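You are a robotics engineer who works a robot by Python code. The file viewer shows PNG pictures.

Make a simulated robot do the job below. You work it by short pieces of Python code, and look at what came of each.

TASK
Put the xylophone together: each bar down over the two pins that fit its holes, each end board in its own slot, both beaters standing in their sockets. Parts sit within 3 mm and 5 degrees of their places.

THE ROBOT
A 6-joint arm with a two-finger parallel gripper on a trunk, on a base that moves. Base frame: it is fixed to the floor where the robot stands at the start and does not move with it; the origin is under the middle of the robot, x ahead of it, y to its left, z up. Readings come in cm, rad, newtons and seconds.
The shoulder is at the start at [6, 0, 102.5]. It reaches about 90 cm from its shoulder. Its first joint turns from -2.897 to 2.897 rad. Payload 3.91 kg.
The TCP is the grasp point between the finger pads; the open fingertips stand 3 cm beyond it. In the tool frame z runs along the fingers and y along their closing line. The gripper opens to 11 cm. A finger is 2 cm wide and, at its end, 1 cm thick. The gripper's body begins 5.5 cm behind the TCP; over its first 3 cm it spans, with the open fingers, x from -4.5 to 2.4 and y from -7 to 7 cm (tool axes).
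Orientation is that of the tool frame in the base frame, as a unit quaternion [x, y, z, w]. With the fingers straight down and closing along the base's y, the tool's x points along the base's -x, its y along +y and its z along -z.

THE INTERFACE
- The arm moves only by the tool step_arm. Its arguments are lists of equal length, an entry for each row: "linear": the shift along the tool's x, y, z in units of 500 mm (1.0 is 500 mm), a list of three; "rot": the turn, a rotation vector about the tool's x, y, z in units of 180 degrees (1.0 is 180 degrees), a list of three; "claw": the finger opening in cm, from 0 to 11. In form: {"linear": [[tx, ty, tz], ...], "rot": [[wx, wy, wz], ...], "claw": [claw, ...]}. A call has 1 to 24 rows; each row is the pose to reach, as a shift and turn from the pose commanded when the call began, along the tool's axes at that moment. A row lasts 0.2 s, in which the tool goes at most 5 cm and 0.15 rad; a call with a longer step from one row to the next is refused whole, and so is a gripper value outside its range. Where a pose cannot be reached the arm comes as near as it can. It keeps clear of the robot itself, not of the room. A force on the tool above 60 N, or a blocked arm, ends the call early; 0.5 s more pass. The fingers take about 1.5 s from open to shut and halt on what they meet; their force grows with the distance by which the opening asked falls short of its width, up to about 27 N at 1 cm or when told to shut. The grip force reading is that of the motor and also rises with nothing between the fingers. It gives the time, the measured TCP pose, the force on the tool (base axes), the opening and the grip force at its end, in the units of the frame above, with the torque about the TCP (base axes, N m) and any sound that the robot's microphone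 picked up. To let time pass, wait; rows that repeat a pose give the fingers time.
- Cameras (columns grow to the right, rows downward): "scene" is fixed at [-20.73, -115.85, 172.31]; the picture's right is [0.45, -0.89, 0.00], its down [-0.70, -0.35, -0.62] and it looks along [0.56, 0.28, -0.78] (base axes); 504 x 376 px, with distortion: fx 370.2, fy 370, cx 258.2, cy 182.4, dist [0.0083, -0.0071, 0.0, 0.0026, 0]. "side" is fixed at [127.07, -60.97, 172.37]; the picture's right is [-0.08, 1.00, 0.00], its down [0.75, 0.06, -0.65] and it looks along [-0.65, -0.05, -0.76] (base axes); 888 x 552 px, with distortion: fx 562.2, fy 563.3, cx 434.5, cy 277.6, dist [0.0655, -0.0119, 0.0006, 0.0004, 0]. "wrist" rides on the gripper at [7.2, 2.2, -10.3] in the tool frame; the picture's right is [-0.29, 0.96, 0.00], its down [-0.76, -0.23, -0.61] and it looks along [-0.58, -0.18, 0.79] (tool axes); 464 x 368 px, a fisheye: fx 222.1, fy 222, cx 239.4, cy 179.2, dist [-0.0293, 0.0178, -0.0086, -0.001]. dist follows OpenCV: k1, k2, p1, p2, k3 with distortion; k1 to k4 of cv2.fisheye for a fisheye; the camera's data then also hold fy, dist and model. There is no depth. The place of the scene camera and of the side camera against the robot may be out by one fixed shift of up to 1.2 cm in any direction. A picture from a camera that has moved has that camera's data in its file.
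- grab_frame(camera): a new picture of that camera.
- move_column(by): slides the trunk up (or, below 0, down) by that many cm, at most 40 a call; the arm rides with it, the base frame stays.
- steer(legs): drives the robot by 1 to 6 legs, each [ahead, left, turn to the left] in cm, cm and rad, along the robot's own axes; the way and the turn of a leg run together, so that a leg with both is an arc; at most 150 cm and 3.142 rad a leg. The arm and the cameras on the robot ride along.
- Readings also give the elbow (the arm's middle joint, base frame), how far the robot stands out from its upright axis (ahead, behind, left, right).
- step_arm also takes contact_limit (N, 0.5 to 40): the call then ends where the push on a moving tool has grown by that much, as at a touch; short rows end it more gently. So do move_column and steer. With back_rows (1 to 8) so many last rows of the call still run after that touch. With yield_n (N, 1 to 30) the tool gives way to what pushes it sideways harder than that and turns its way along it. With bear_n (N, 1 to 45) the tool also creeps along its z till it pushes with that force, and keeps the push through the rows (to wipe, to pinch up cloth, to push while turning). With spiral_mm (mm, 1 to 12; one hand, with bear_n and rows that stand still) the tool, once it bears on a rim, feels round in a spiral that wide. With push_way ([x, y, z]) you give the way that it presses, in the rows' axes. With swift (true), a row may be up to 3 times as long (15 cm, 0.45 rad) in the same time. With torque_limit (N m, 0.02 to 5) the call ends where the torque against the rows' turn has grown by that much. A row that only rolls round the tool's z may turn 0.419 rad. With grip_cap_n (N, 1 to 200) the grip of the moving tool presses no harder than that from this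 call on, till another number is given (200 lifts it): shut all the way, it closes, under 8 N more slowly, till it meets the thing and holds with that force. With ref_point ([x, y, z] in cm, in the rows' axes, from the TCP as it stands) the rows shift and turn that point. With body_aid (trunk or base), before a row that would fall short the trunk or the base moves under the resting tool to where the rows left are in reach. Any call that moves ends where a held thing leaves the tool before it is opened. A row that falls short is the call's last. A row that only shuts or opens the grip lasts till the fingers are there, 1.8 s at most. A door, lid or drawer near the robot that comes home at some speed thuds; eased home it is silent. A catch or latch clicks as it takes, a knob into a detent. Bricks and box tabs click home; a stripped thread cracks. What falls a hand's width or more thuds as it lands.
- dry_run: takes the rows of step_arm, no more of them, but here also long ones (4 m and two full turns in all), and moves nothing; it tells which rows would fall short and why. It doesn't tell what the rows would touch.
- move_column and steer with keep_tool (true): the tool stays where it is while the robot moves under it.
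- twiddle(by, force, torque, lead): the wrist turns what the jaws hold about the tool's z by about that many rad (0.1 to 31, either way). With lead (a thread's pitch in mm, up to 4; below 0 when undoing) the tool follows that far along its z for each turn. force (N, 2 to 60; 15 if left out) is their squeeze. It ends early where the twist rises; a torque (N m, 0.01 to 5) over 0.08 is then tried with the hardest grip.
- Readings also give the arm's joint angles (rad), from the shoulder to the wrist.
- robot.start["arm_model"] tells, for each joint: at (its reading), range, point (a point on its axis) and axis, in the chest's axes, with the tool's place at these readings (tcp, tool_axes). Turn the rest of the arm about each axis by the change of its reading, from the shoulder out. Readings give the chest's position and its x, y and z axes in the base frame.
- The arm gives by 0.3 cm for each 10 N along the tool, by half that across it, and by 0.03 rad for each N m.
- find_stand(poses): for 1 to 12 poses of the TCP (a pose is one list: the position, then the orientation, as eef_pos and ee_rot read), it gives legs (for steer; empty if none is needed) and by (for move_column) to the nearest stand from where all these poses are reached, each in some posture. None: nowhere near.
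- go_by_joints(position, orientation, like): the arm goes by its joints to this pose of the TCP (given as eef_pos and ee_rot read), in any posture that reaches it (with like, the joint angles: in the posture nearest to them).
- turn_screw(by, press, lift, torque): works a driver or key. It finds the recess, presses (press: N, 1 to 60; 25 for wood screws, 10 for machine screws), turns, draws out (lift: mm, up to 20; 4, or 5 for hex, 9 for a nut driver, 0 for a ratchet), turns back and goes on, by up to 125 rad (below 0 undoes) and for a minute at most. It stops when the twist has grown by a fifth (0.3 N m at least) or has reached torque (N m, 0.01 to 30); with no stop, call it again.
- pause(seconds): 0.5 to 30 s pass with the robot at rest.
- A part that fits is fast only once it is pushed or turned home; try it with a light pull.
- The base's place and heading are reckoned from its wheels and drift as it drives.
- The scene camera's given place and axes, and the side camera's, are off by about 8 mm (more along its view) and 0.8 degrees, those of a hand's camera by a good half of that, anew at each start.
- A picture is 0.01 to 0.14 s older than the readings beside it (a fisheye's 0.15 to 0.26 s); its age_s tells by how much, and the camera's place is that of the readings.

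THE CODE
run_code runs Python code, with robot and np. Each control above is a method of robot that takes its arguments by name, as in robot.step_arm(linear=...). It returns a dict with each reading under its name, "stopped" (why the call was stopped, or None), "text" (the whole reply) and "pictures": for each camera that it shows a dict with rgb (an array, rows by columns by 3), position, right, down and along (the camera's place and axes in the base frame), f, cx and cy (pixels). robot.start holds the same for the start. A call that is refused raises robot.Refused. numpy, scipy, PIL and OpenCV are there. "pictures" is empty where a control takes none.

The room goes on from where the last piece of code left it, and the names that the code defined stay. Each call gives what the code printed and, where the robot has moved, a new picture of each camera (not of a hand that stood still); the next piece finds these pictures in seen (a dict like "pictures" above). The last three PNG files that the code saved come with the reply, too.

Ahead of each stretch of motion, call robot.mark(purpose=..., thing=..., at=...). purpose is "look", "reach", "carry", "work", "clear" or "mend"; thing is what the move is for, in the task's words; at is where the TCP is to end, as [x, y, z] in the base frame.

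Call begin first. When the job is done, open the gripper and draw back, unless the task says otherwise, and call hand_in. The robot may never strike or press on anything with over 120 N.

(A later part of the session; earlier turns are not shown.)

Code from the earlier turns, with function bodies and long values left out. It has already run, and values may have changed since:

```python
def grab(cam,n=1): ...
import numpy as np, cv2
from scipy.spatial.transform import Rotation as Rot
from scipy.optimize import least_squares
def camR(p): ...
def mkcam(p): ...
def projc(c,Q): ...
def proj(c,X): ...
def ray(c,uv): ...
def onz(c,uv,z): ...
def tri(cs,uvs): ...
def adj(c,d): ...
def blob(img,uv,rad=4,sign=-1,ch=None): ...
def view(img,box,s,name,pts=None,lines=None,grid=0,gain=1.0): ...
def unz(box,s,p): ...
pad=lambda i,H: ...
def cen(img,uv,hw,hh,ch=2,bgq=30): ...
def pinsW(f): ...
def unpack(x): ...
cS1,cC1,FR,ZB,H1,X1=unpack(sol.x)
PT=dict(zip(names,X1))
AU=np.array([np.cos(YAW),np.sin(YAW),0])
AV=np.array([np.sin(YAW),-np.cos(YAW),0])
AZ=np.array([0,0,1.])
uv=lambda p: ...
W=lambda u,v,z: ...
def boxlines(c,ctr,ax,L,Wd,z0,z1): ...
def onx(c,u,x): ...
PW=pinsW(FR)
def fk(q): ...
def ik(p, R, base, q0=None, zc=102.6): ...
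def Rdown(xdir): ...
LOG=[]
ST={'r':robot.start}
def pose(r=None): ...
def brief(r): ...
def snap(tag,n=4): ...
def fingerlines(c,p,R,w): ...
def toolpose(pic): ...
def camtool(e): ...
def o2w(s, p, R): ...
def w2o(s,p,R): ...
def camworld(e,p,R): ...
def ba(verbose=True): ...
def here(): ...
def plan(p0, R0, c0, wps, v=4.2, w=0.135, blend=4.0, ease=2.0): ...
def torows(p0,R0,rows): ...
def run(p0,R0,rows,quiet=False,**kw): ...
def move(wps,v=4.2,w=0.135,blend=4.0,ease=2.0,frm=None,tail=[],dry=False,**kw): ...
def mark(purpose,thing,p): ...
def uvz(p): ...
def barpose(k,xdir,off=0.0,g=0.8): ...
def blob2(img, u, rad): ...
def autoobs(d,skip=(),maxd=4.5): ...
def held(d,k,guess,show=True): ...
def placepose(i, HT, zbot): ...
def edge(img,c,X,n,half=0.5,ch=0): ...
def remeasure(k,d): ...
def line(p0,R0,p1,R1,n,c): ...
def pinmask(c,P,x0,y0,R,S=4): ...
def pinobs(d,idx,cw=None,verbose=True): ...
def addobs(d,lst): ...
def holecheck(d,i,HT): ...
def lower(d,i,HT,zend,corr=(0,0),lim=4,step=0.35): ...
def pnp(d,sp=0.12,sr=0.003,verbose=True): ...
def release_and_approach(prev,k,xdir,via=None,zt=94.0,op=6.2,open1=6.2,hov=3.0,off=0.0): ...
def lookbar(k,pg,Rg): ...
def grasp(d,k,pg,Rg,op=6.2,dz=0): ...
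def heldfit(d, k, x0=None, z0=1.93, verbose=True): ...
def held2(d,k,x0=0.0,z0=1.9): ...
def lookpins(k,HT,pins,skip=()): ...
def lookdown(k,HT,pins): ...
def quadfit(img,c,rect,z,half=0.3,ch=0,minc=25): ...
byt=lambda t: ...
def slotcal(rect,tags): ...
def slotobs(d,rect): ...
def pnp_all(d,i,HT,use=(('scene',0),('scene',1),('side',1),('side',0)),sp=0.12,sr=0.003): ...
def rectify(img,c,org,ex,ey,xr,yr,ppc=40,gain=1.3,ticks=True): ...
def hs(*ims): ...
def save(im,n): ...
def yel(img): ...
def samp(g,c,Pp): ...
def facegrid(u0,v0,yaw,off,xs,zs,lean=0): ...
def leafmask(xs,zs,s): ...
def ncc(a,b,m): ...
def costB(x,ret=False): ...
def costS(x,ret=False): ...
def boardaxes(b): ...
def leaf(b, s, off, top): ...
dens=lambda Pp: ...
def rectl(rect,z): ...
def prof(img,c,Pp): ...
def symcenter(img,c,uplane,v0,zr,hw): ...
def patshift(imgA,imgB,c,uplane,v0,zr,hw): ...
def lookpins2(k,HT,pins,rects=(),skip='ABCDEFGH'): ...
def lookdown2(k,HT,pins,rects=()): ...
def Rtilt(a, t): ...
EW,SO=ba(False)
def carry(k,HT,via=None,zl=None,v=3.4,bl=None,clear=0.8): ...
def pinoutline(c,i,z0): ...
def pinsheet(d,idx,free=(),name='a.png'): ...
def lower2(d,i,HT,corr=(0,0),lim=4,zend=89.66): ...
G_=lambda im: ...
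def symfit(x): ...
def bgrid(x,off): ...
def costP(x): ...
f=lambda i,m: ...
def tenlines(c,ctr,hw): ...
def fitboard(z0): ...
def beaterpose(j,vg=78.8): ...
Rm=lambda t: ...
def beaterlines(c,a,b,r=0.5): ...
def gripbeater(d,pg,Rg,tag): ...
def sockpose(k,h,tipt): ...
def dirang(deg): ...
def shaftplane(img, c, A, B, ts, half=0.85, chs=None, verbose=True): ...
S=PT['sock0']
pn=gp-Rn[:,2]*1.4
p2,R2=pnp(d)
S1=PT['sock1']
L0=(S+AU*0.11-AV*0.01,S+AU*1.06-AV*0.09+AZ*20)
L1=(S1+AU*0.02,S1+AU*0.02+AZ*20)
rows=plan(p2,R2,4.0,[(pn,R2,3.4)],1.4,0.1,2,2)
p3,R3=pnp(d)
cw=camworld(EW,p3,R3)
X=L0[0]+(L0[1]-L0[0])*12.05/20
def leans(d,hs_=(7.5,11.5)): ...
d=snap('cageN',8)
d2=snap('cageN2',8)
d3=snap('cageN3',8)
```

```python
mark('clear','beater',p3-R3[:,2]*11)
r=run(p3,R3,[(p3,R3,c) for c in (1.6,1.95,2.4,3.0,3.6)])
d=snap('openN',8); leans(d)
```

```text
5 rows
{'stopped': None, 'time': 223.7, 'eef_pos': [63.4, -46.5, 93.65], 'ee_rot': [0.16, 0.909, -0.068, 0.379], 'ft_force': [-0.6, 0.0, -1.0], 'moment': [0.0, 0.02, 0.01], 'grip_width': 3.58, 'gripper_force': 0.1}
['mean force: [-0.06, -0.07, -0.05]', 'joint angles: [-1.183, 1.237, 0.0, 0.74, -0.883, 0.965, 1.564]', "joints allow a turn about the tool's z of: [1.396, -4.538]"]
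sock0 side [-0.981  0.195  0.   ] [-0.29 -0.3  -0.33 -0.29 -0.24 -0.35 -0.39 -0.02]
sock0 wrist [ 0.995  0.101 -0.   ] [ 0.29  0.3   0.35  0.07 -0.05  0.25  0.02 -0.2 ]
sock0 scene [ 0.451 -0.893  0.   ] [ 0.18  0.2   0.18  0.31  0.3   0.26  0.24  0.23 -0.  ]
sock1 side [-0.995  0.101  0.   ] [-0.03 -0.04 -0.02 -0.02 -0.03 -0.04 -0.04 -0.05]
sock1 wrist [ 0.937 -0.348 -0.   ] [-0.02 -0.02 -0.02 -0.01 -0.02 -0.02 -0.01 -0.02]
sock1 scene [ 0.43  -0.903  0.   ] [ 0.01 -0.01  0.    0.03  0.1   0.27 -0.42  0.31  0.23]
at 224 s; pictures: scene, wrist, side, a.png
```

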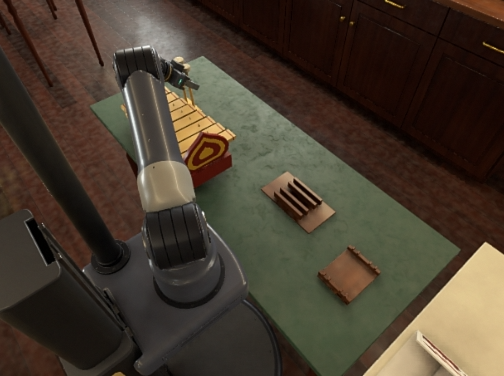

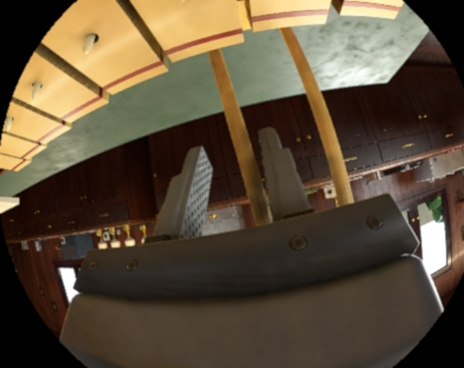

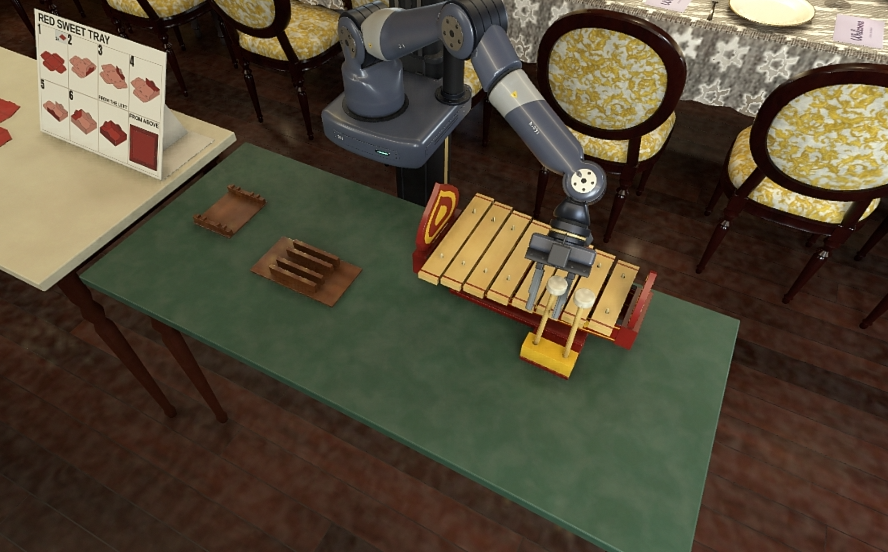

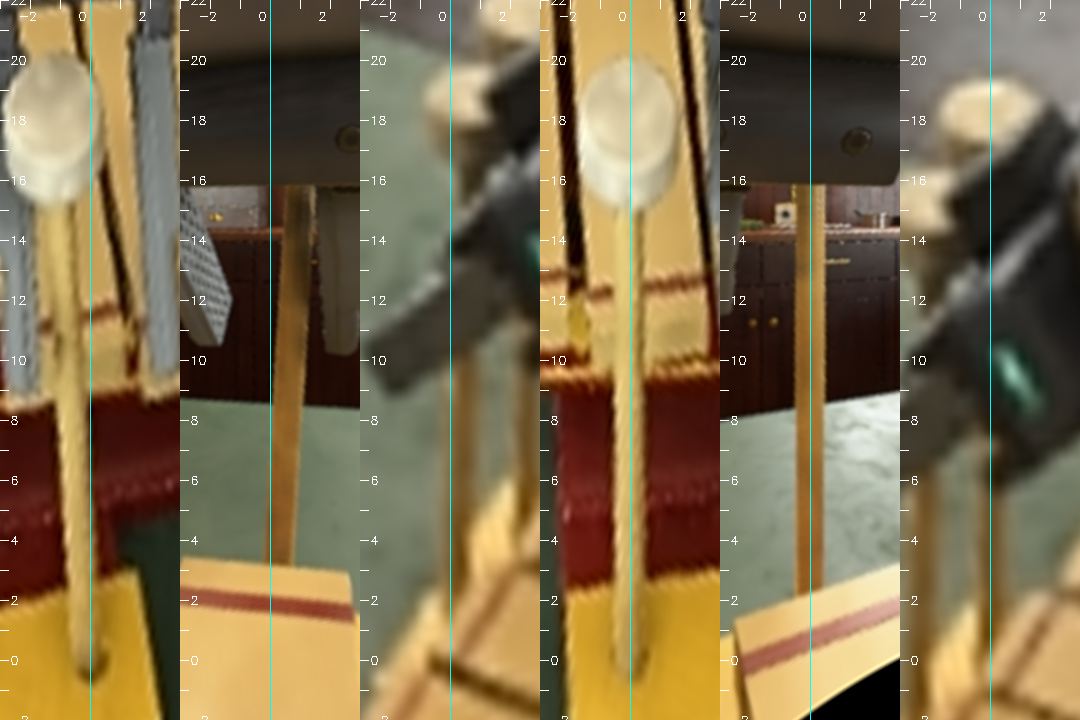

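```python
d=snap('openN2',10); p4,R4=pnp(d); cw=camworld(EW,p4,R4)
print([ (k,d[k].get('age_s')) for k in ('side','wrist','scene')], uvz(p4-p3), uvz(R4[:,1]))
La=(S+AU*0.11,S+AU*1.35+AZ*20)
oa,n=shaftplane(d['wrist']['f32'],cw,*La,np.arange(4,15.5,0.75),half=1.0)
ob,n1_=shaftplane(d['wrist']['f32'],cw,S1,S1+AZ*20,np.arange(4,15.5,0.75),half=1.0)
os_,ns=shaftplane(d['side']['f32'],cS1,*La,np.arange(2.5,9,0.5),half=0.9)
fa=np.polyfit(oa[:,0],oa[:,1],1); fb=np.polyfit(ob[:,0],ob[:,1],1); print(fa,fb)
slope=0.062+fa[0]-fb[0]; u8=0.11+0.062*8+np.polyval(fa,8); print('lean',np.degrees(slope),'foot u (wrist frame)',u8-slope*11.55,'rim',u8-slope*8)
foot=S+AU*(u8-slope*11.55); print('upright in tool',R4.T@(foot+AZ*12.05-p4))
for t in ('cageN','cageN2'):
    dd=byt(t); dd=dd[0] if isinstance(dd,list) else dd
    c_=camworld(EW,*dd['pose']); o,_=shaftplane(dd['wrist']['f32'],c_,S,S+AZ*20,np.arange(4,11,0.5),half=1.0,verbose=False); print(t,o[:,1].round(2),[dd[k].get('age_s') for k in ('side','wrist')],uvz(dd['pose'][0]-S))
A=rectify(d['side']['f32'],cS1,S,AU,AV,(-2,2),(-2,2),120,1.0); B=rectify(d['side']['f32'],cS1,S1,AU,AV,(-2,2),(-2,2),120,1.0)
for I in (A,B): cv2.circle(I,(240,240),72,(0,255,255),1)
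save(hs(A,B),'a.png')
```

```text
[('side', 0.068), ('wrist', 0.161), ('scene', 0.058)] [0.096 0.134 0.004] [ 0.996 -0.085  0.001]
[ 0.998  0.02  -0.062]
[[ 4.    4.75  5.5   6.25  7.    7.75  8.5   9.25 10.   10.75 11.5  12.25 13.   13.75 14.5  15.25]
 [-0.06 -0.05 -0.06 -0.06 -0.06 -0.08 -0.07 -0.07 -0.07 -0.07 -0.08 -0.08 -0.08 -0.08 -0.08 -0.08]
 [ 0.87  0.88  0.88  0.89  0.91  0.9   1.02  1.05  1.04  1.03  1.01  1.01  1.03  1.05  0.85  0.9 ]]
[ 0.937 -0.348 -0.   ]
[[ 4.    4.75  5.5   6.25  7.    7.75  8.5   9.25 10.   10.75 11.5  12.25 13.   13.75 14.5  15.25]
 [-0.01 -0.01 -0.02 -0.02 -0.02 -0.02 -0.06 -0.01 -0.01 -0.01 -0.01 -0.01 -0.01 -0.01  0.01  0.  ]
 [ 0.87  0.88  0.88  0.89  0.9   0.9   0.95  1.02  1.01  1.01  1.01  1.    0.99  1.    0.99  0.98]]
[-0.993  0.105  0.062]
[[ 2.5   3.    3.5   4.    4.5   5.    5.5   6.    6.5   7.    7.5   8.    8.5 ]
 [ 0.   -0.01  0.    0.02  0.    0.01 -0.02 -0.03 -0.01 -0.02 -0.01 -0.01  0.01]
 [ 0.89  0.95  0.98  1.05  0.98  1.03  0.94  0.89  0.91  0.92  0.91  0.94  1.01]]
[-0.002 -0.05 ] [ 0.002 -0.03 ]
lean 3.3306531299781184 foot u (wrist frame) -0.13234366262825892 rim 0.07402090229964464
upright in tool [ 0.043 -0.067  1.345]
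cageN [-0.21 -0.21 -0.21 -0.22 -0.23 -0.22 -0.24 -0.24 -0.23 -0.27 -0.27 -0.27 -0.28 -0.29] [0.072, 0.165] [-0.275 -1.038 12.994]
cageN2 [-0.21 -0.21 -0.21 -0.22 -0.23 -0.22 -0.24 -0.24 -0.23 -0.27 -0.27 -0.27 -0.28 -0.29] [0.072, 0.165] [-0.275 -1.038 12.994]
at 224 s; pictures: a.png
```

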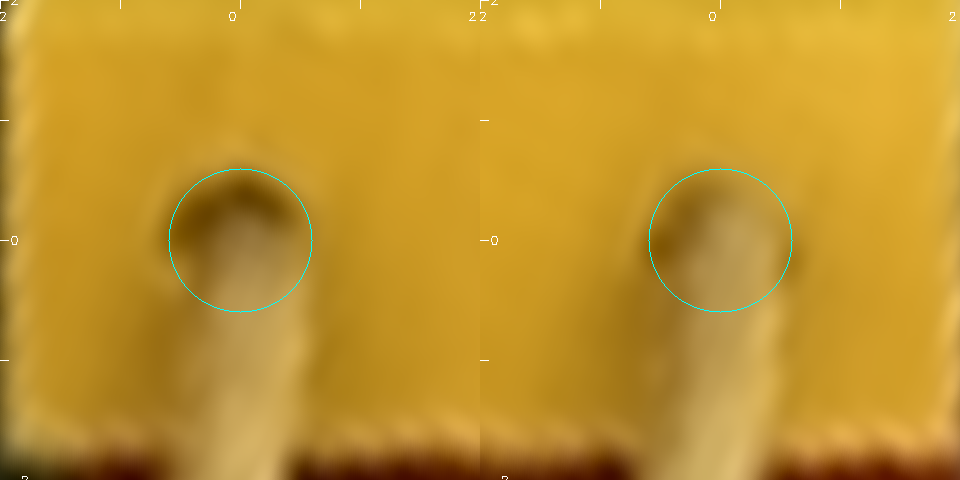

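```python
mark('mend','beater',p4)
r=run(p4,R4,[(p4,R4,c) for c in (3.0,2.68,2.36,2.04,1.72,1.40,1.08)])
r=robot.pause(seconds=2.5); ST['r']=r; brief(r)
d=snap('cageM',8); leans(d); print(uvz(d['pose'][0]-S),[d[k].get('age_s') for k in ('side','wrist','scene')])
```

```text
7 rows
{'stopped': None, 'time': 225.7, 'eef_pos': [63.31, -46.5, 93.6], 'ee_rot': [0.16, 0.909, -0.067, 0.38], 'ft_force': [-0.2, -0.2, 0.1], 'moment': [0.03, 0.05, -0.04], 'grip_width': 1.1, 'gripper_force': 0.2}
['mean force: [-0.01, 0.03, 0.03]', 'joint angles: [-1.183, 1.236, 0.0, 0.744, -0.887, 0.963, 1.569]', "joints allow a turn about the tool's z of: [1.396, -4.538]"]
{'stopped': None, 'time': 228.2, 'eef_pos': [63.31, -46.5, 93.61], 'ee_rot': [0.16, 0.909, -0.067, 0.38], 'ft_force': [0.3, -0.2, 0.3], 'moment': [-0.01, 0.0, 0.05], 'grip_width': 1.1, 'gripper_force': 0.1}
['mean force: [0.16, -0.14, 0.02]', 'joint angles: [-1.183, 1.236, 0.0, 0.744, -0.887, 0.963, 1.569]']
sock0 side [-0.981  0.195  0.   ] [0.1  0.1  0.13 0.12 0.06 0.14 0.15 0.17]
sock0 wrist [ 0.995  0.098 -0.   ] [-0.09 -0.1  -0.1  -0.09 -0.1  -0.09 -0.09 -0.09]
sock0 scene [ 0.451 -0.893  0.   ] [-0.09 -0.09 -0.02  0.18  0.27 -0.16 -0.21 -0.27 -0.23]
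sock1 side [-0.995  0.101  0.   ] [-0.03 -0.04 -0.02 -0.02 -0.03 -0.04 -0.04 -0.05]
sock1 wrist [ 0.937 -0.348 -0.   ] [0.01 0.01 0.01 0.01 0.02 0.01 0.02 0.02]
sock1 scene [ 0.43  -0.903  0.   ] [ 0.01  0.03  0.02  0.03  0.11  0.45 -0.02 -0.22 -0.14]
[-0.19  -0.999 13.125] [0.089, 0.182, 0.079]
at 228 s; pictures: scene, wrist, side, a.png
```

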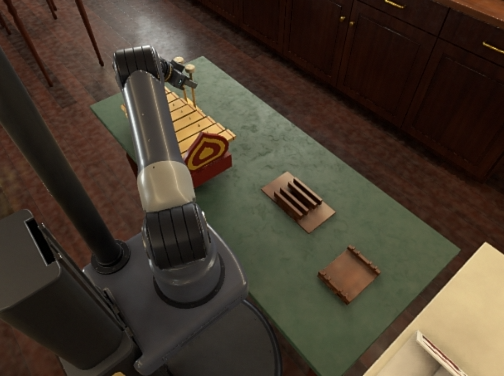

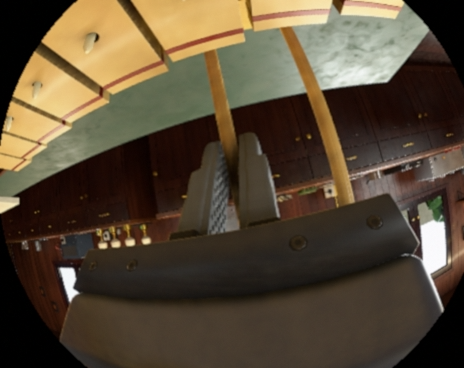

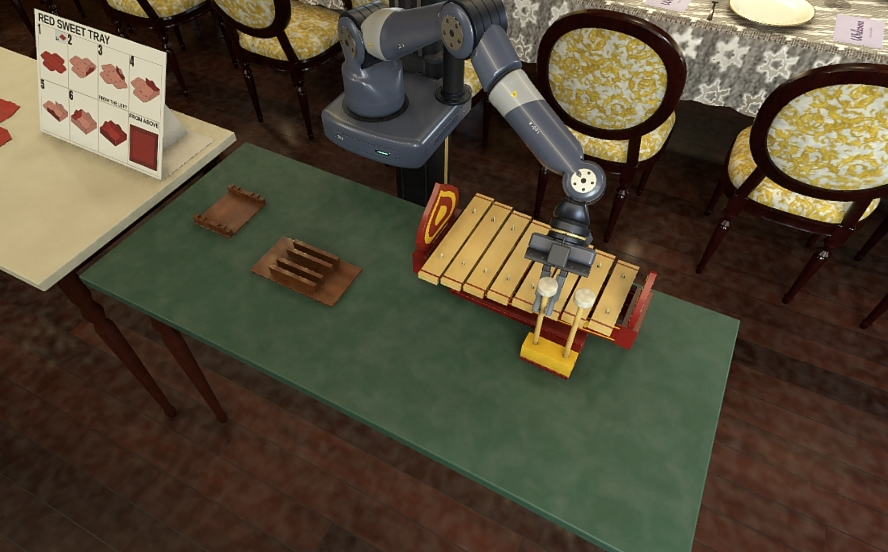

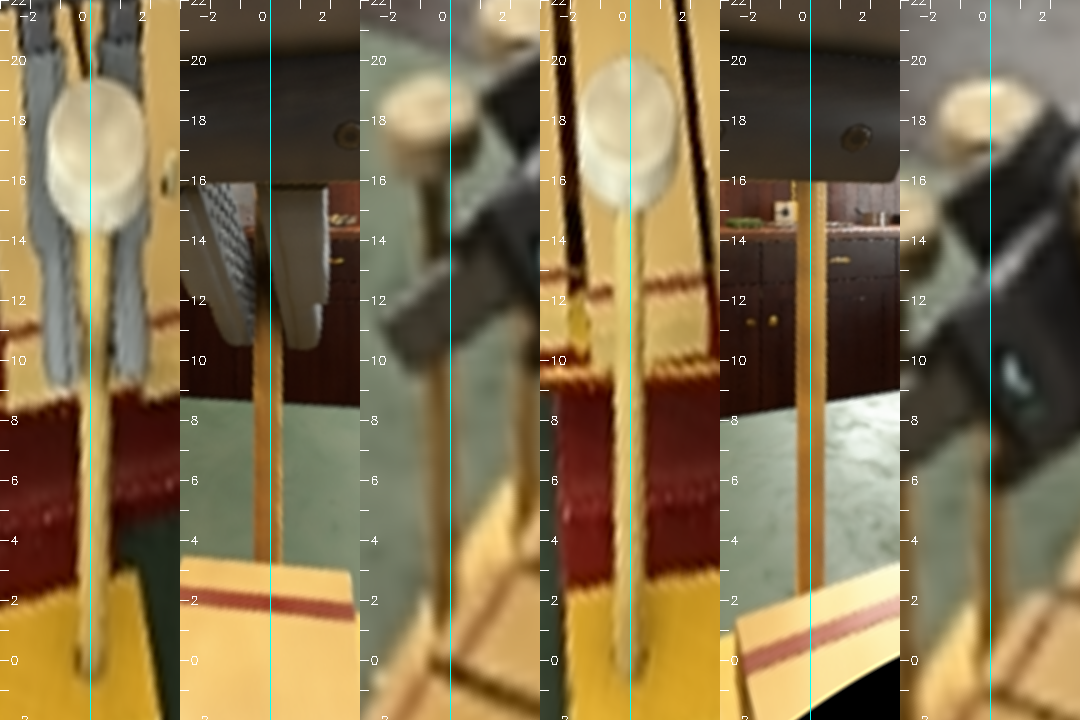

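```python
d=snap('cageM2',16)
def last(t): return [x for x in LOG if x['tag']==t][-1]
row=[]
for t,S_ in (('openN2',S),('cageN2',S),('cageM2',S),('inK0',S),('cageM2',S1),('inK1',S1)):
    I=rectify(last(t)['side']['f32'],cS1,S_,AU,AV,(-1.2,1.2),(-1.2,1.2),100,1.0,ticks=False); I=np.clip((I.astype(float)-60)*1.6,0,255).astype(np.uint8)
    cv2.circle(I,(120,120),60,(0,255,255),1); cv2.putText(I,t,(4,14),0,0.5,(0,0,255),1); row.append(I)
save(np.vstack([hs(*row[:3]),hs(*row[3:])]),'a.png')
def headc(d,nm,c,X0):
    # head's outline centre, on a plane across the view
    e=c['t']-X0; e/=np.linalg.norm(e); n=np.cross(AZ,-e); n/=np.linalg.norm(n); m=np.cross(n,-e); m*=np.sign(m[2])
    I=rectify(d[nm]['f32'],c,X0,n,m,(-3,3),(-3,3),40,1.0,ticks=False); return I,n,m
row=[];row2=[]
for t,S_ in (('openN2',S),('cageN2',S),('cageM2',S),('inK0',S),('cageM2',S1),('inK1',S1)):
    for nm,c,rw in (('side',cS1,row),('scene',cC1,row2)):
        I,n,m=headc(last(t),nm,c,S_+AZ*17.7); cv2.line(I,(120,0),(120,240),(0,255,255),1); cv2.line(I,(0,120),(240,120),(0,255,255),1); rw.append(I)
save(np.vstack([hs(*row),hs(*row2)]),'b.png')
hv=last('hovK1'); lf=last('liftK1')
save(hs(view(hv['wrist']['f32'],(190,0,216,24),24,None),view(lf['wrist']['f32'],(190,0,216,24),24,None),view(last('hoverK0')['wrist']['f32'],(202,20,228,44),24,None)),'c.png')
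```

```text
at 228 s; pictures: a.png, b.png, c.png
```

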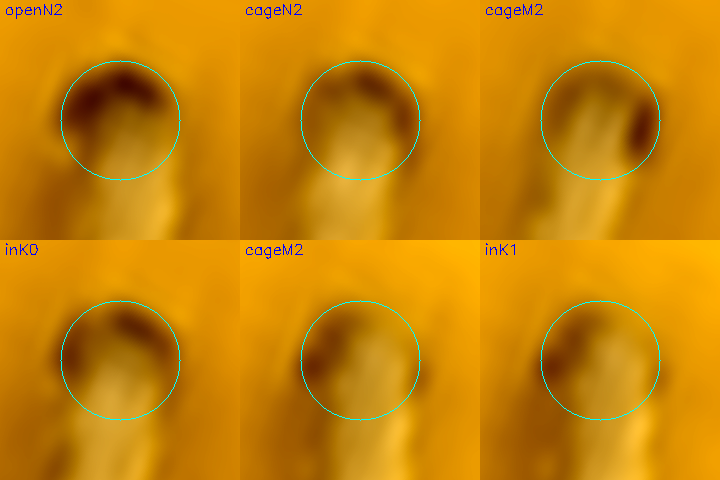

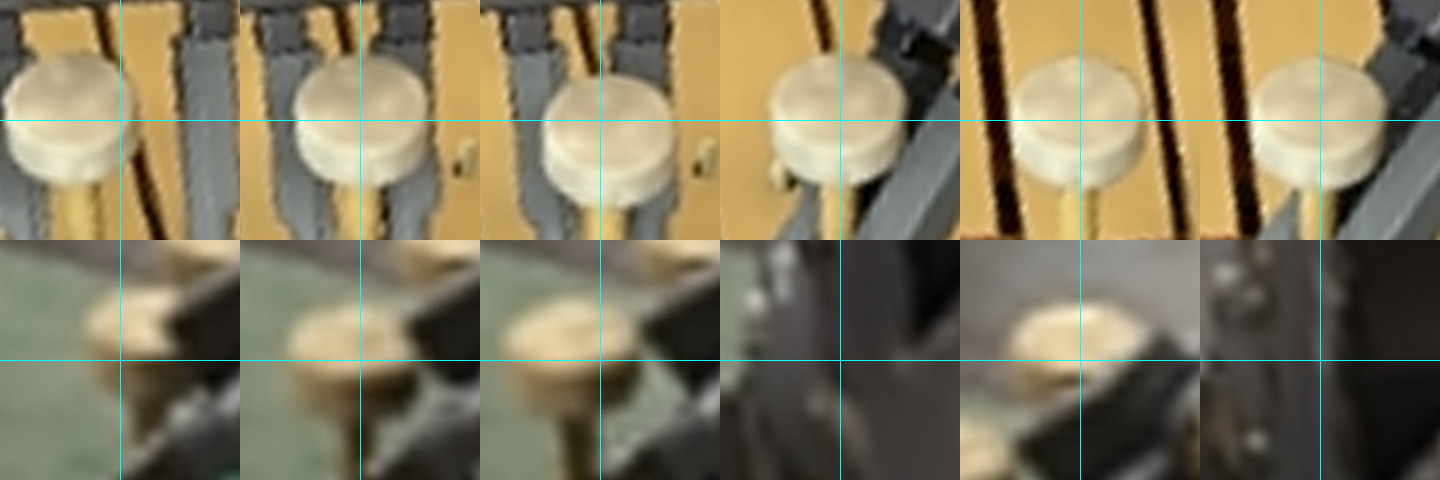

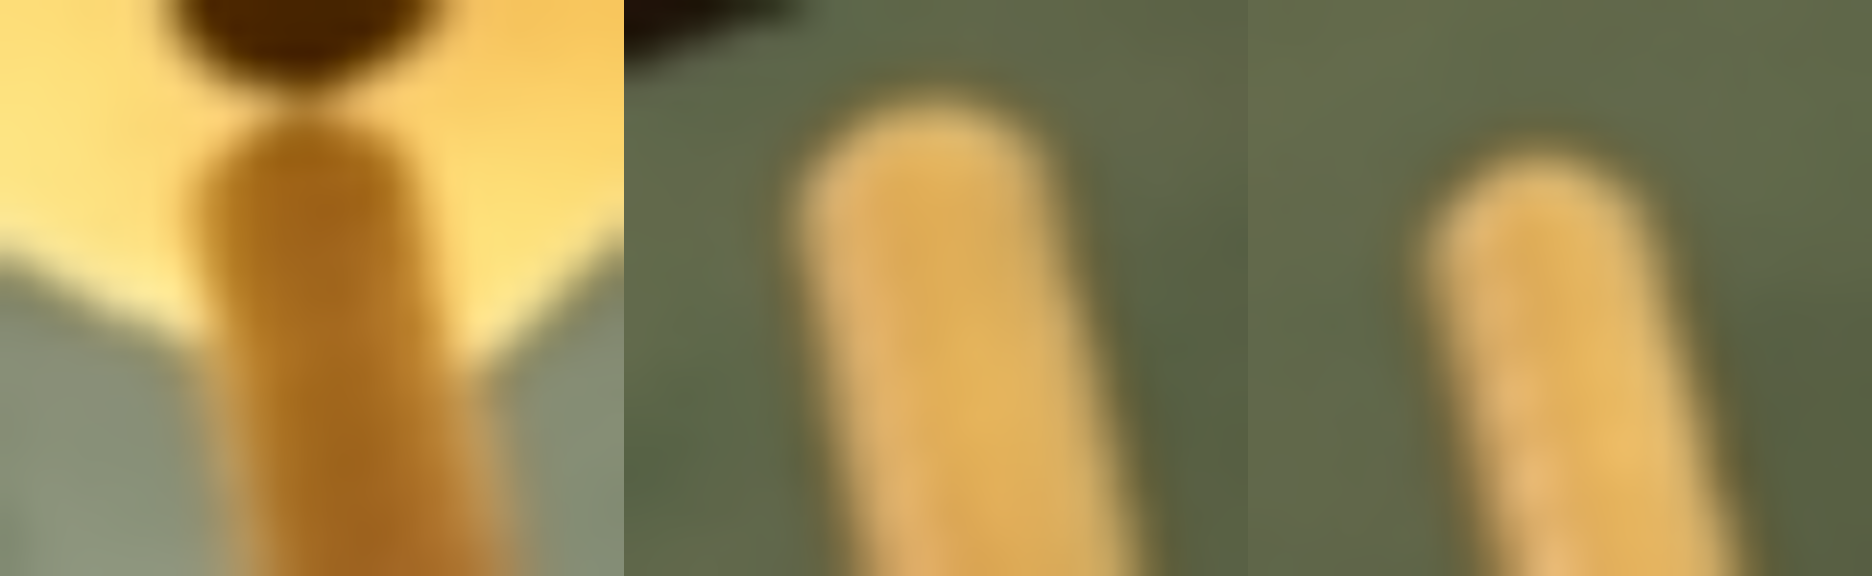

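```python
p5,R5=pnp(d); a_=dirang(5); y_=R5[:,1]
gpt=S+AZ*12.05+a_*0.51-AU*0.12
Q=Rot.from_rotvec(-np.radians(2.1)*np.cross(AZ,a_)).as_matrix(); print(uvz(Q@AZ))
p6=gpt-a_*0.51-y_*0.07+Q@(p5-gpt)-AZ*0.02; R6=Q@R5; print(uvz(p6-p5))
mark('mend','beater',p6)
r=run(p5,R5,[(p5,R5,0.6)]+line(p5,R5,p6,R6,4,0.6)+[(p6,R6,0.6)]*2)
d=snap('pinchM',10); leans(d); print(uvz(d['pose'][0]-p6),np.degrees(Rot.from_matrix(d['pose'][1]@R6.T).as_rotvec()))
def heads(ds,name='b.png'):
    row=[];row2=[];row3=[]
    for dd,S_ in ds:
        for nm,c,rw in (('side',cS1,row),('scene',cC1,row2)):
            I,n,m=headc(dd,nm,c,S_+AZ*17.7); cv2.line(I,(120,0),(120,240),(0,255,255),1); cv2.line(I,(0,120),(240,120),(0,255,255),1); rw.append(I)
        I=rectify(dd['side']['f32'],cS1,S_,AU,AV,(-1.2,1.2),(-1.2,1.2),100,1.0,ticks=False); I=np.clip((I.astype(float)-60)*1.6,0,255).astype(np.uint8); cv2.circle(I,(120,120),60,(0,255,255),1); row3.append(I)
    save(np.vstack([hs(*row),hs(*row2),hs(*row3)]),name)
heads([(last('cageM2'),S),(d,S),(d,S1)])
```

```text
[-0.003 -0.037  0.999]
[-0.118 -0.54  -0.076]
7 rows
{'stopped': None, 'time': 230.0, 'eef_pos': [62.8, -46.39, 93.45], 'ee_rot': [0.16, 0.902, -0.069, 0.396], 'ft_force': [-0.1, 0.8, 2.0], 'moment': [-0.01, -0.08, 0.01], 'grip_width': 0.86, 'gripper_force': 7.3}
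['mean force: [0.56, -0.16, 2.76]', 'joint angles: [-1.197, 1.229, 0.0, 0.778, -0.946, 0.956, 1.632]', "joints allow a turn about the tool's z of: [1.396, -4.538]"]
sock0 side [-0.981  0.195  0.   ] [0.08 0.08 0.09 0.1  0.07 0.11 0.09 0.09]
sock0 wrist [ 0.997  0.079 -0.   ] [-0.15 -0.17 -0.18 -0.18 -0.2  -0.21 -0.21 -0.22]
sock0 scene [ 0.451 -0.893  0.   ] [0.02 0.06 0.11 0.13 0.04 0.05 0.06 0.05 0.07]
sock1 side [-0.995  0.101  0.   ] [-0.03 -0.04 -0.02 -0.02 -0.03 -0.04 -0.04 -0.05]
sock1 wrist [ 0.938 -0.348 -0.   ] [-0.02 -0.02 -0.02 -0.02 -0.07 -0.02 -0.02 -0.02]
sock1 scene [ 0.43  -0.903  0.   ] [ 0.01 -0.03 -0.02  0.13  0.09  0.19  0.21 -0.14  0.29]
[-0.053  0.02  -0.003] [ 0.326 -0.013  0.09 ]
at 230 s; pictures: scene, wrist, side, a.png, b.png
```

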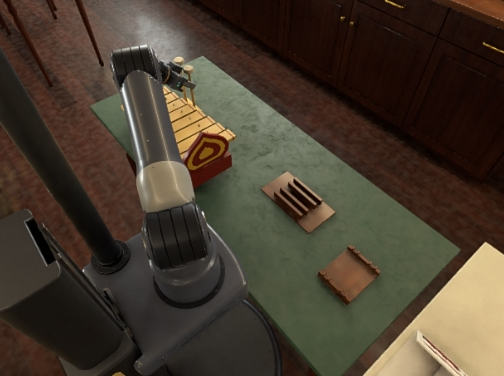

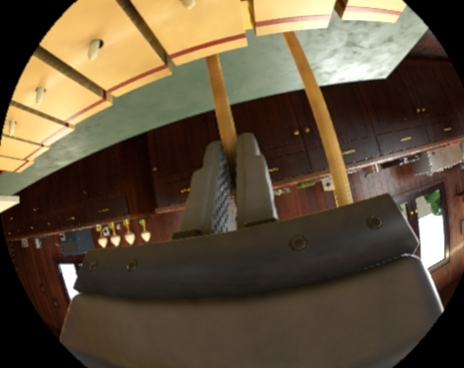

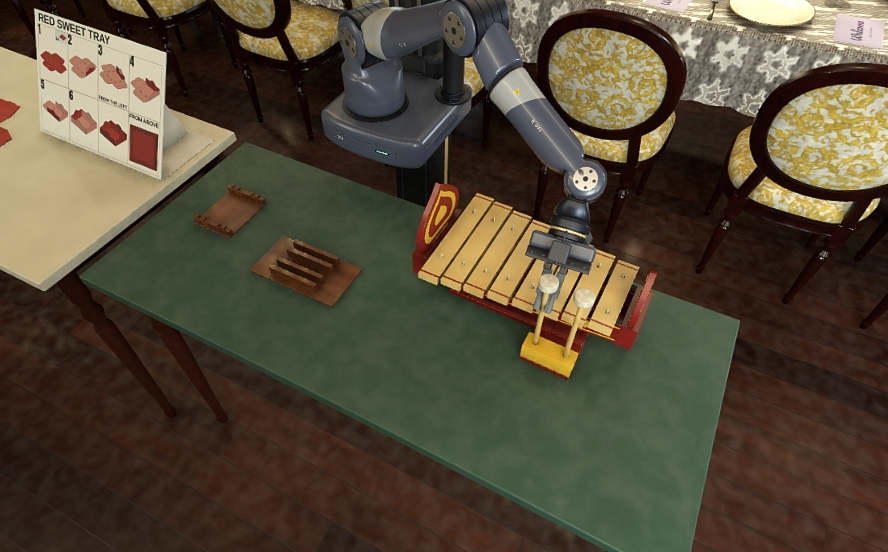

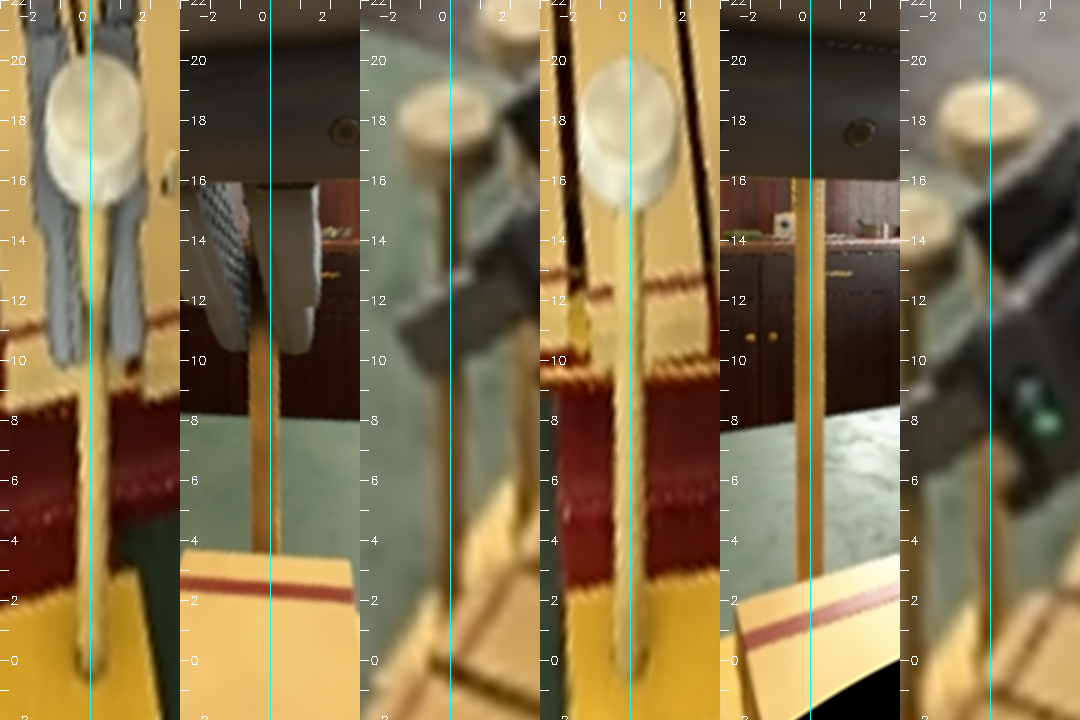

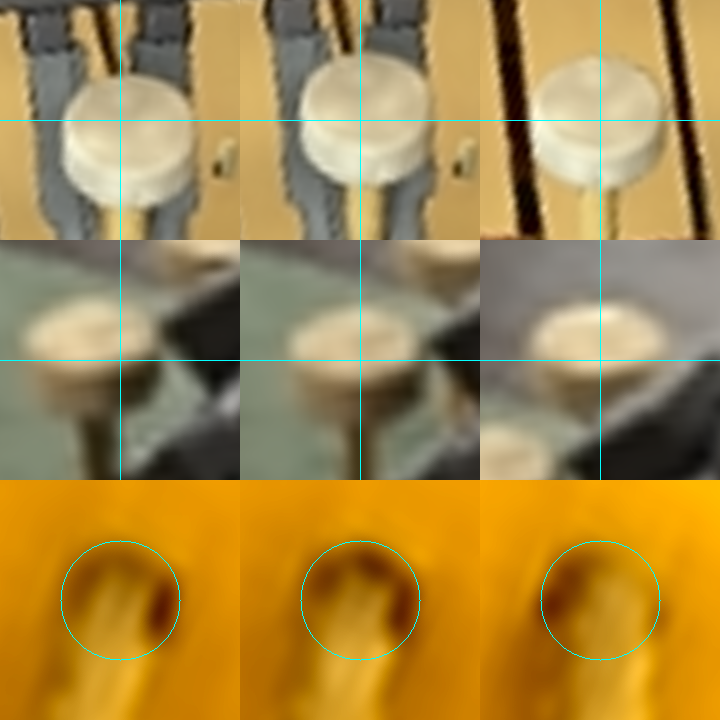

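```python
p6,R6=d['pose']
mark('clear','beater',p6-R6[:,2]*11)
r=run(p6,R6,[(p6,R6,1.2)])
r=robot.pause(seconds=2.0); ST['r']=r
d=snap('looseM',10); leans(d); print(uvz(d['pose'][0]-p6))
heads([(last('pinchM'),S),(d,S),(d,S1)])
```

```text
1 rows
{'stopped': None, 'time': 231.1, 'eef_pos': [62.7, -46.4, 93.42], 'ee_rot': [0.159, 0.902, -0.068, 0.396], 'ft_force': [1.0, -0.2, 0.3], 'moment': [-0.02, 0.04, -0.03], 'grip_width': 1.16, 'gripper_force': 0.0}
['mean force: [0.3, -0.13, 0.71]', 'joint angles: [-1.197, 1.229, 0.0, 0.78, -0.946, 0.956, 1.634]', "joints allow a turn about the tool's z of: [1.396, -4.538]"]
sock0 side [-0.981  0.195  0.   ] [-0.    0.03  0.04  0.05  0.03  0.04  0.04  0.02]
sock0 wrist [ 0.997  0.077 -0.   ] [-0.13 -0.13 -0.13 -0.13 -0.12 -0.13 -0.14 -0.15]
sock0 scene [ 0.451 -0.893  0.   ] [0.04 0.06 0.11 0.12 0.02 0.06 0.08 0.04 0.11]
sock1 side [-0.995  0.101  0.   ] [-0.03 -0.04 -0.02 -0.02 -0.03 -0.04 -0.04 -0.05]
sock1 wrist [ 0.937 -0.35  -0.   ] [-0.02 -0.03 -0.03 -0.03 -0.07 -0.03 -0.03 -0.03]
sock1 scene [ 0.43  -0.903  0.   ] [ 0.01 -0.03 -0.02  0.11  0.11 -0.03  0.2   0.29  0.35]
[-0.032  0.003 -0.053]
at 233 s; pictures: scene, wrist, side, a.png, b.png
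```

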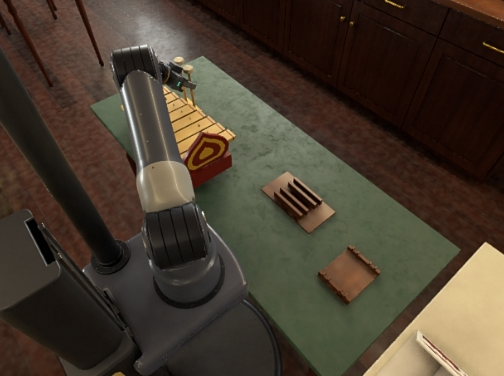

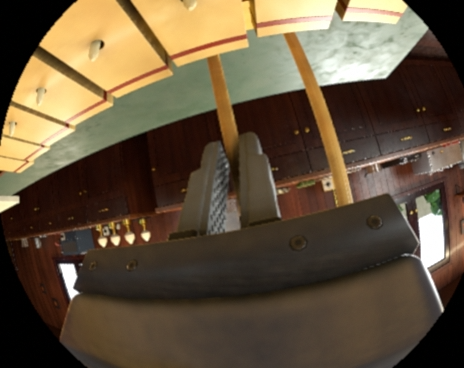

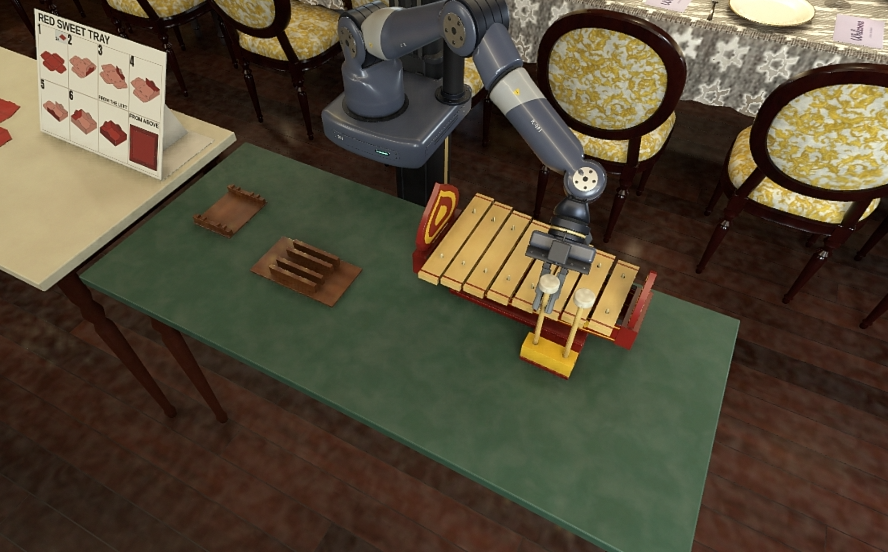

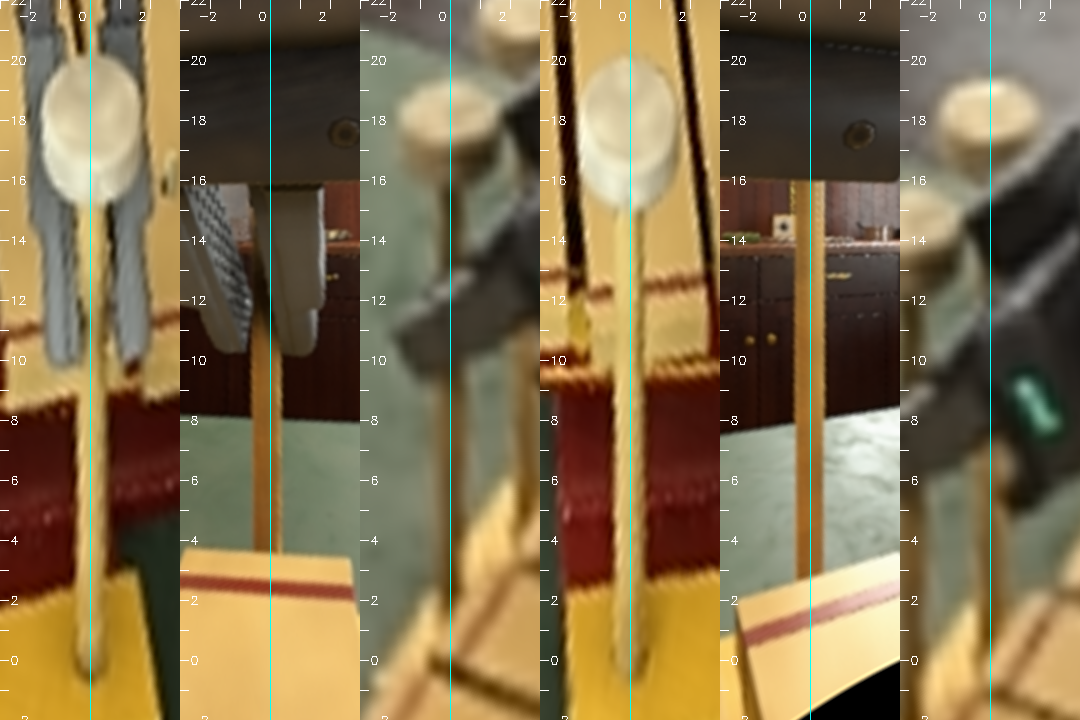

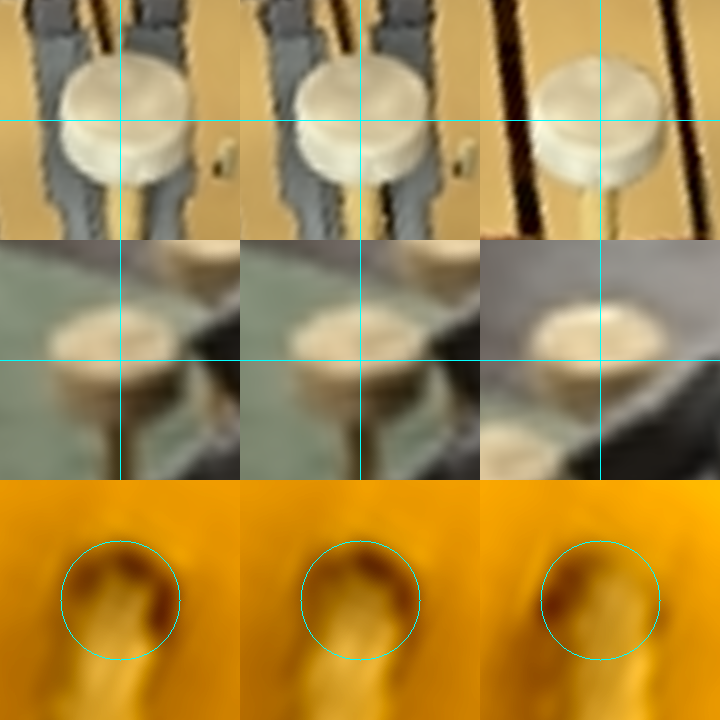

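```python
p7,R7=d['pose']
r=run(p7,R7,[(p7,R7,c) for c in (1.55,2.2,3.2)])
r=robot.pause(seconds=1.5); ST['r']=r
d=snap('openM',10); leans(d); print(uvz(d['pose'][0]-p7))
heads([(last('looseM'),S),(d,S),(d,S1)])
```

```text
3 rows
{'stopped': None, 'time': 234.3, 'eef_pos': [62.72, -46.4, 93.45], 'ee_rot': [0.159, 0.902, -0.071, 0.395], 'ft_force': [0.2, 0.0, -0.9], 'moment': [0.01, -0.01, -0.02], 'grip_width': 3.16, 'gripper_force': 0.1}
['mean force: [0.07, 0.2, -0.11]', 'joint angles: [-1.197, 1.229, 0.0, 0.778, -0.944, 0.96, 1.627]', "joints allow a turn about the tool's z of: [1.396, -4.538]"]
sock0 side [-0.981  0.195  0.   ] [-0.2  -0.23 -0.28 -0.3  -0.32 -0.33 -0.34 -0.37]
sock0 wrist [ 0.997  0.078 -0.   ] [0.23 0.27 0.27 0.29 0.08 0.05 0.04 0.08]
sock0 scene [ 0.451 -0.893  0.   ] [-0.03 -0.08  0.05  0.28 -0.08 -0.1  -0.05 -0.08 -0.42]
sock1 side [-0.995  0.101  0.   ] [-0.03 -0.04 -0.02 -0.02 -0.03 -0.04 -0.04 -0.05]
sock1 wrist [ 0.937 -0.348 -0.   ] [-0.03 -0.03 -0.04 -0.04 -0.09 -0.04 -0.04 -0.04]
sock1 scene [ 0.43  -0.903  0.   ] [ 0.01 -0.03 -0.02  0.13  0.07 -0.08  0.27 -0.1   0.29]
[ 0.015 -0.01   0.023]
at 236 s; pictures: scene, wrist, side, a.png, b.png
```

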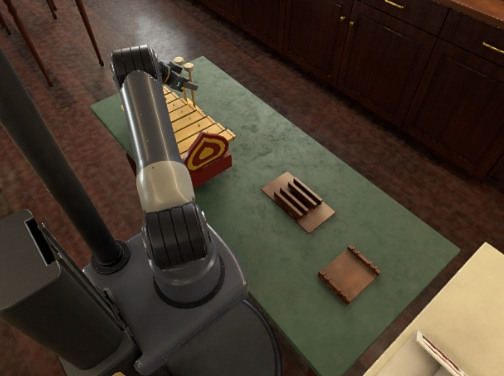

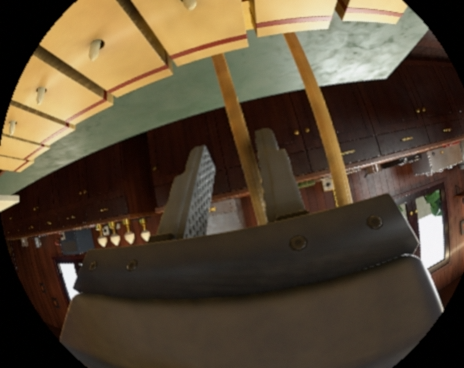

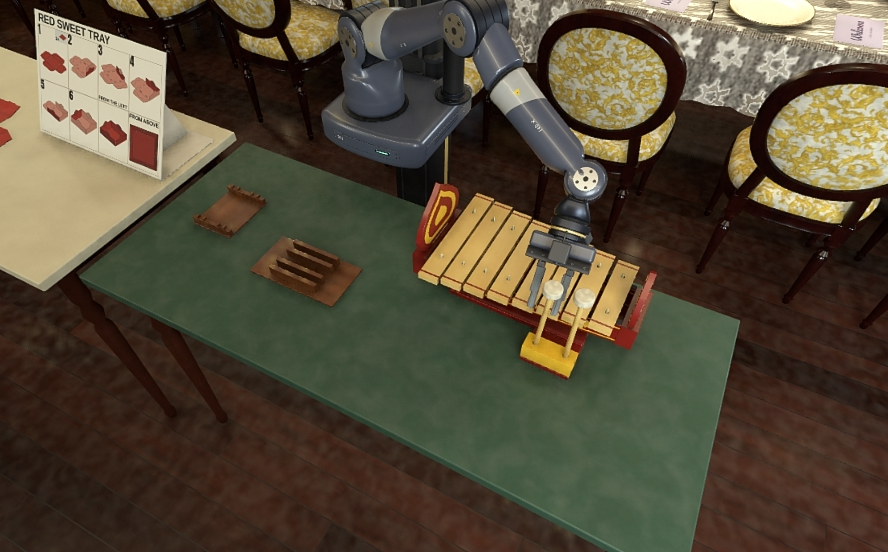

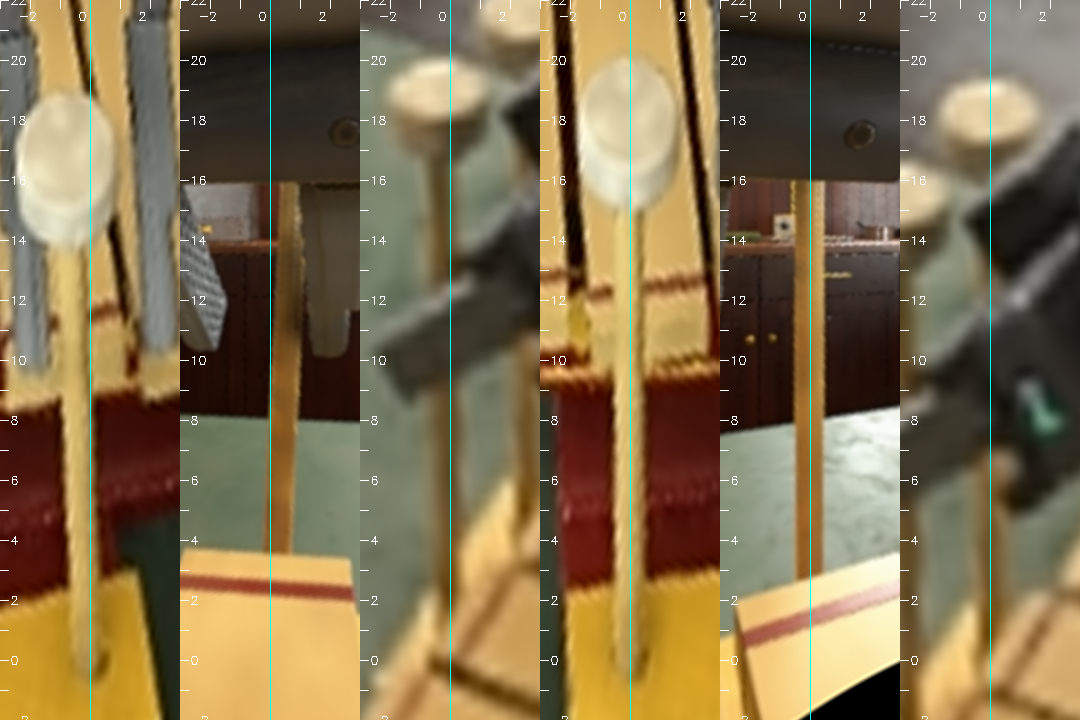

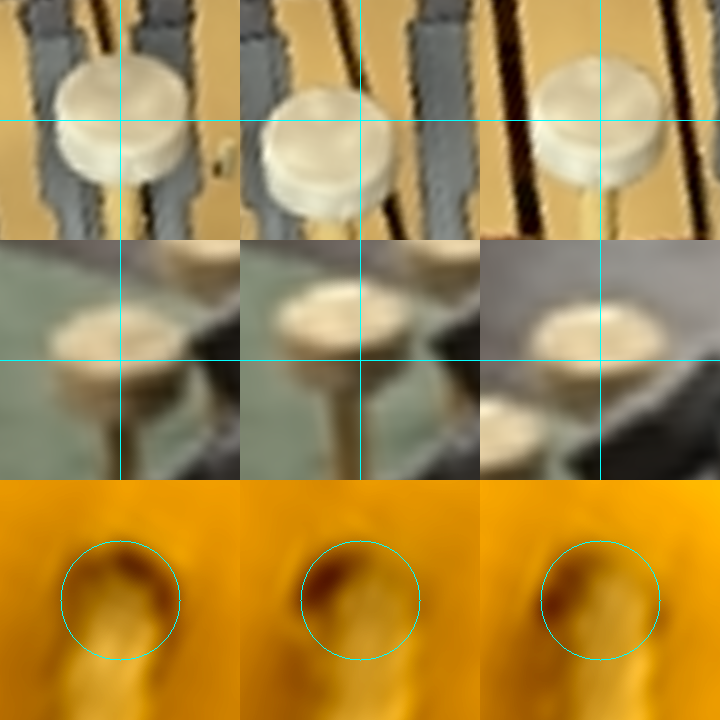

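```python
d=snap('openM2',16); p8,R8=pnp(d); cw=camworld(EW,p8,R8)
def fitbeater(d,S_,x0,verbose=True):
    cw=camworld(EW,*d['pose']); x=np.array(x0,float)   # rim du,dv, head du,dv (at 17.7)
    for it in range(2):
        A=S_+AU*x[0]+AV*x[1]; B=S_+AU*x[2]+AV*x[3]+AZ*17.7; E=[];Y=[]
        for nm,c,ts,hf in (('side',cS1,np.arange(3,9,0.5),0.85),('wrist',cw,np.arange(4.5,10.6,0.5),0.9),('scene',cC1,np.arange(5.5,8.6,0.5),1.0)):
            o,n=shaftplane(d[nm]['f32'],c,A,B,ts,half=hf,verbose=False); nu,nv=n@AU,n@AV
            if it and verbose: print(nm,uvz(n),o[:,1].round(2))
            for t,off,w in o:
                f=t/17.7
                if nm=='wrist': E.append([nu*(1-f),nv*(1-f),nu*f,nv*f,1])
                else: E.append([nu*(1-f),nv*(1-f),nu*f,nv*f,0])
                Y.append(off)
        E=np.array(E);Y=np.array(Y)
        s=least_squares(lambda z:np.r_[(E@z-Y)/0.03,(z[:2])/0.05,z[2:4]/0.1,z[4]/0.1],np.zeros(5),loss='soft_l1'); x+=s.x[:4]
    ln=(x[2:]-x[:2])/17.7
    print('rim',x[:2].round(2),'head',x[2:].round(2),'lean',np.degrees(ln).round(2),np.degrees(np.linalg.norm(ln)).round(2),'foot',(x[:2]-3.55*ln).round(2))
    return x
x=fitbeater(d,S,[0.1,0.1,1.0,0.88])
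def headlines(c,C,r=1.68,h=0.7):
    t=np.linspace(0,2*np.pi,40)[:,None]; return [proj(c,C+r*(np.cos(t)*AU+np.sin(t)*AV)+s*h*AZ) for s in (1,-1)]
ims=[]
for C in (S+AU*x[2]+AV*x[3]+AZ*17.7,S1+AU*0.05+AV*0.06+AZ*17.7):
    for nm,c,h_,sc in (('side',cS1,15,12),('scene',cC1,9,20)):
        u=proj(c,C)[0]; ims.append(view(d[nm]['f32'],(int(u[0])-h_,int(u[1])-h_,int(u[0])+h_,int(u[1])+h_),sc,None,lines=headlines(c,C)))
save(hs(*ims),'a.png')
```

```text
side [-0.99   0.134  0.042] [-0.01  0.03  0.01  0.02 -0.01 -0.01 -0.03 -0.02  0.01 -0.    0.02  0.01]
wrist [ 0.999  0.018 -0.049] [-0.08 -0.08 -0.06 -0.07 -0.08 -0.08 -0.11 -0.08 -0.08 -0.08 -0.08 -0.08 -0.09]
scene [ 0.462 -0.887  0.016] [-0.   -0.02  0.03  0.05  0.03 -0.   -0.29]
rim [0.11 0.06] head [0.94 0.82] lean [2.69 2.46] 3.65 foot [-0.05 -0.09]
at 236 s; pictures: a.png
```

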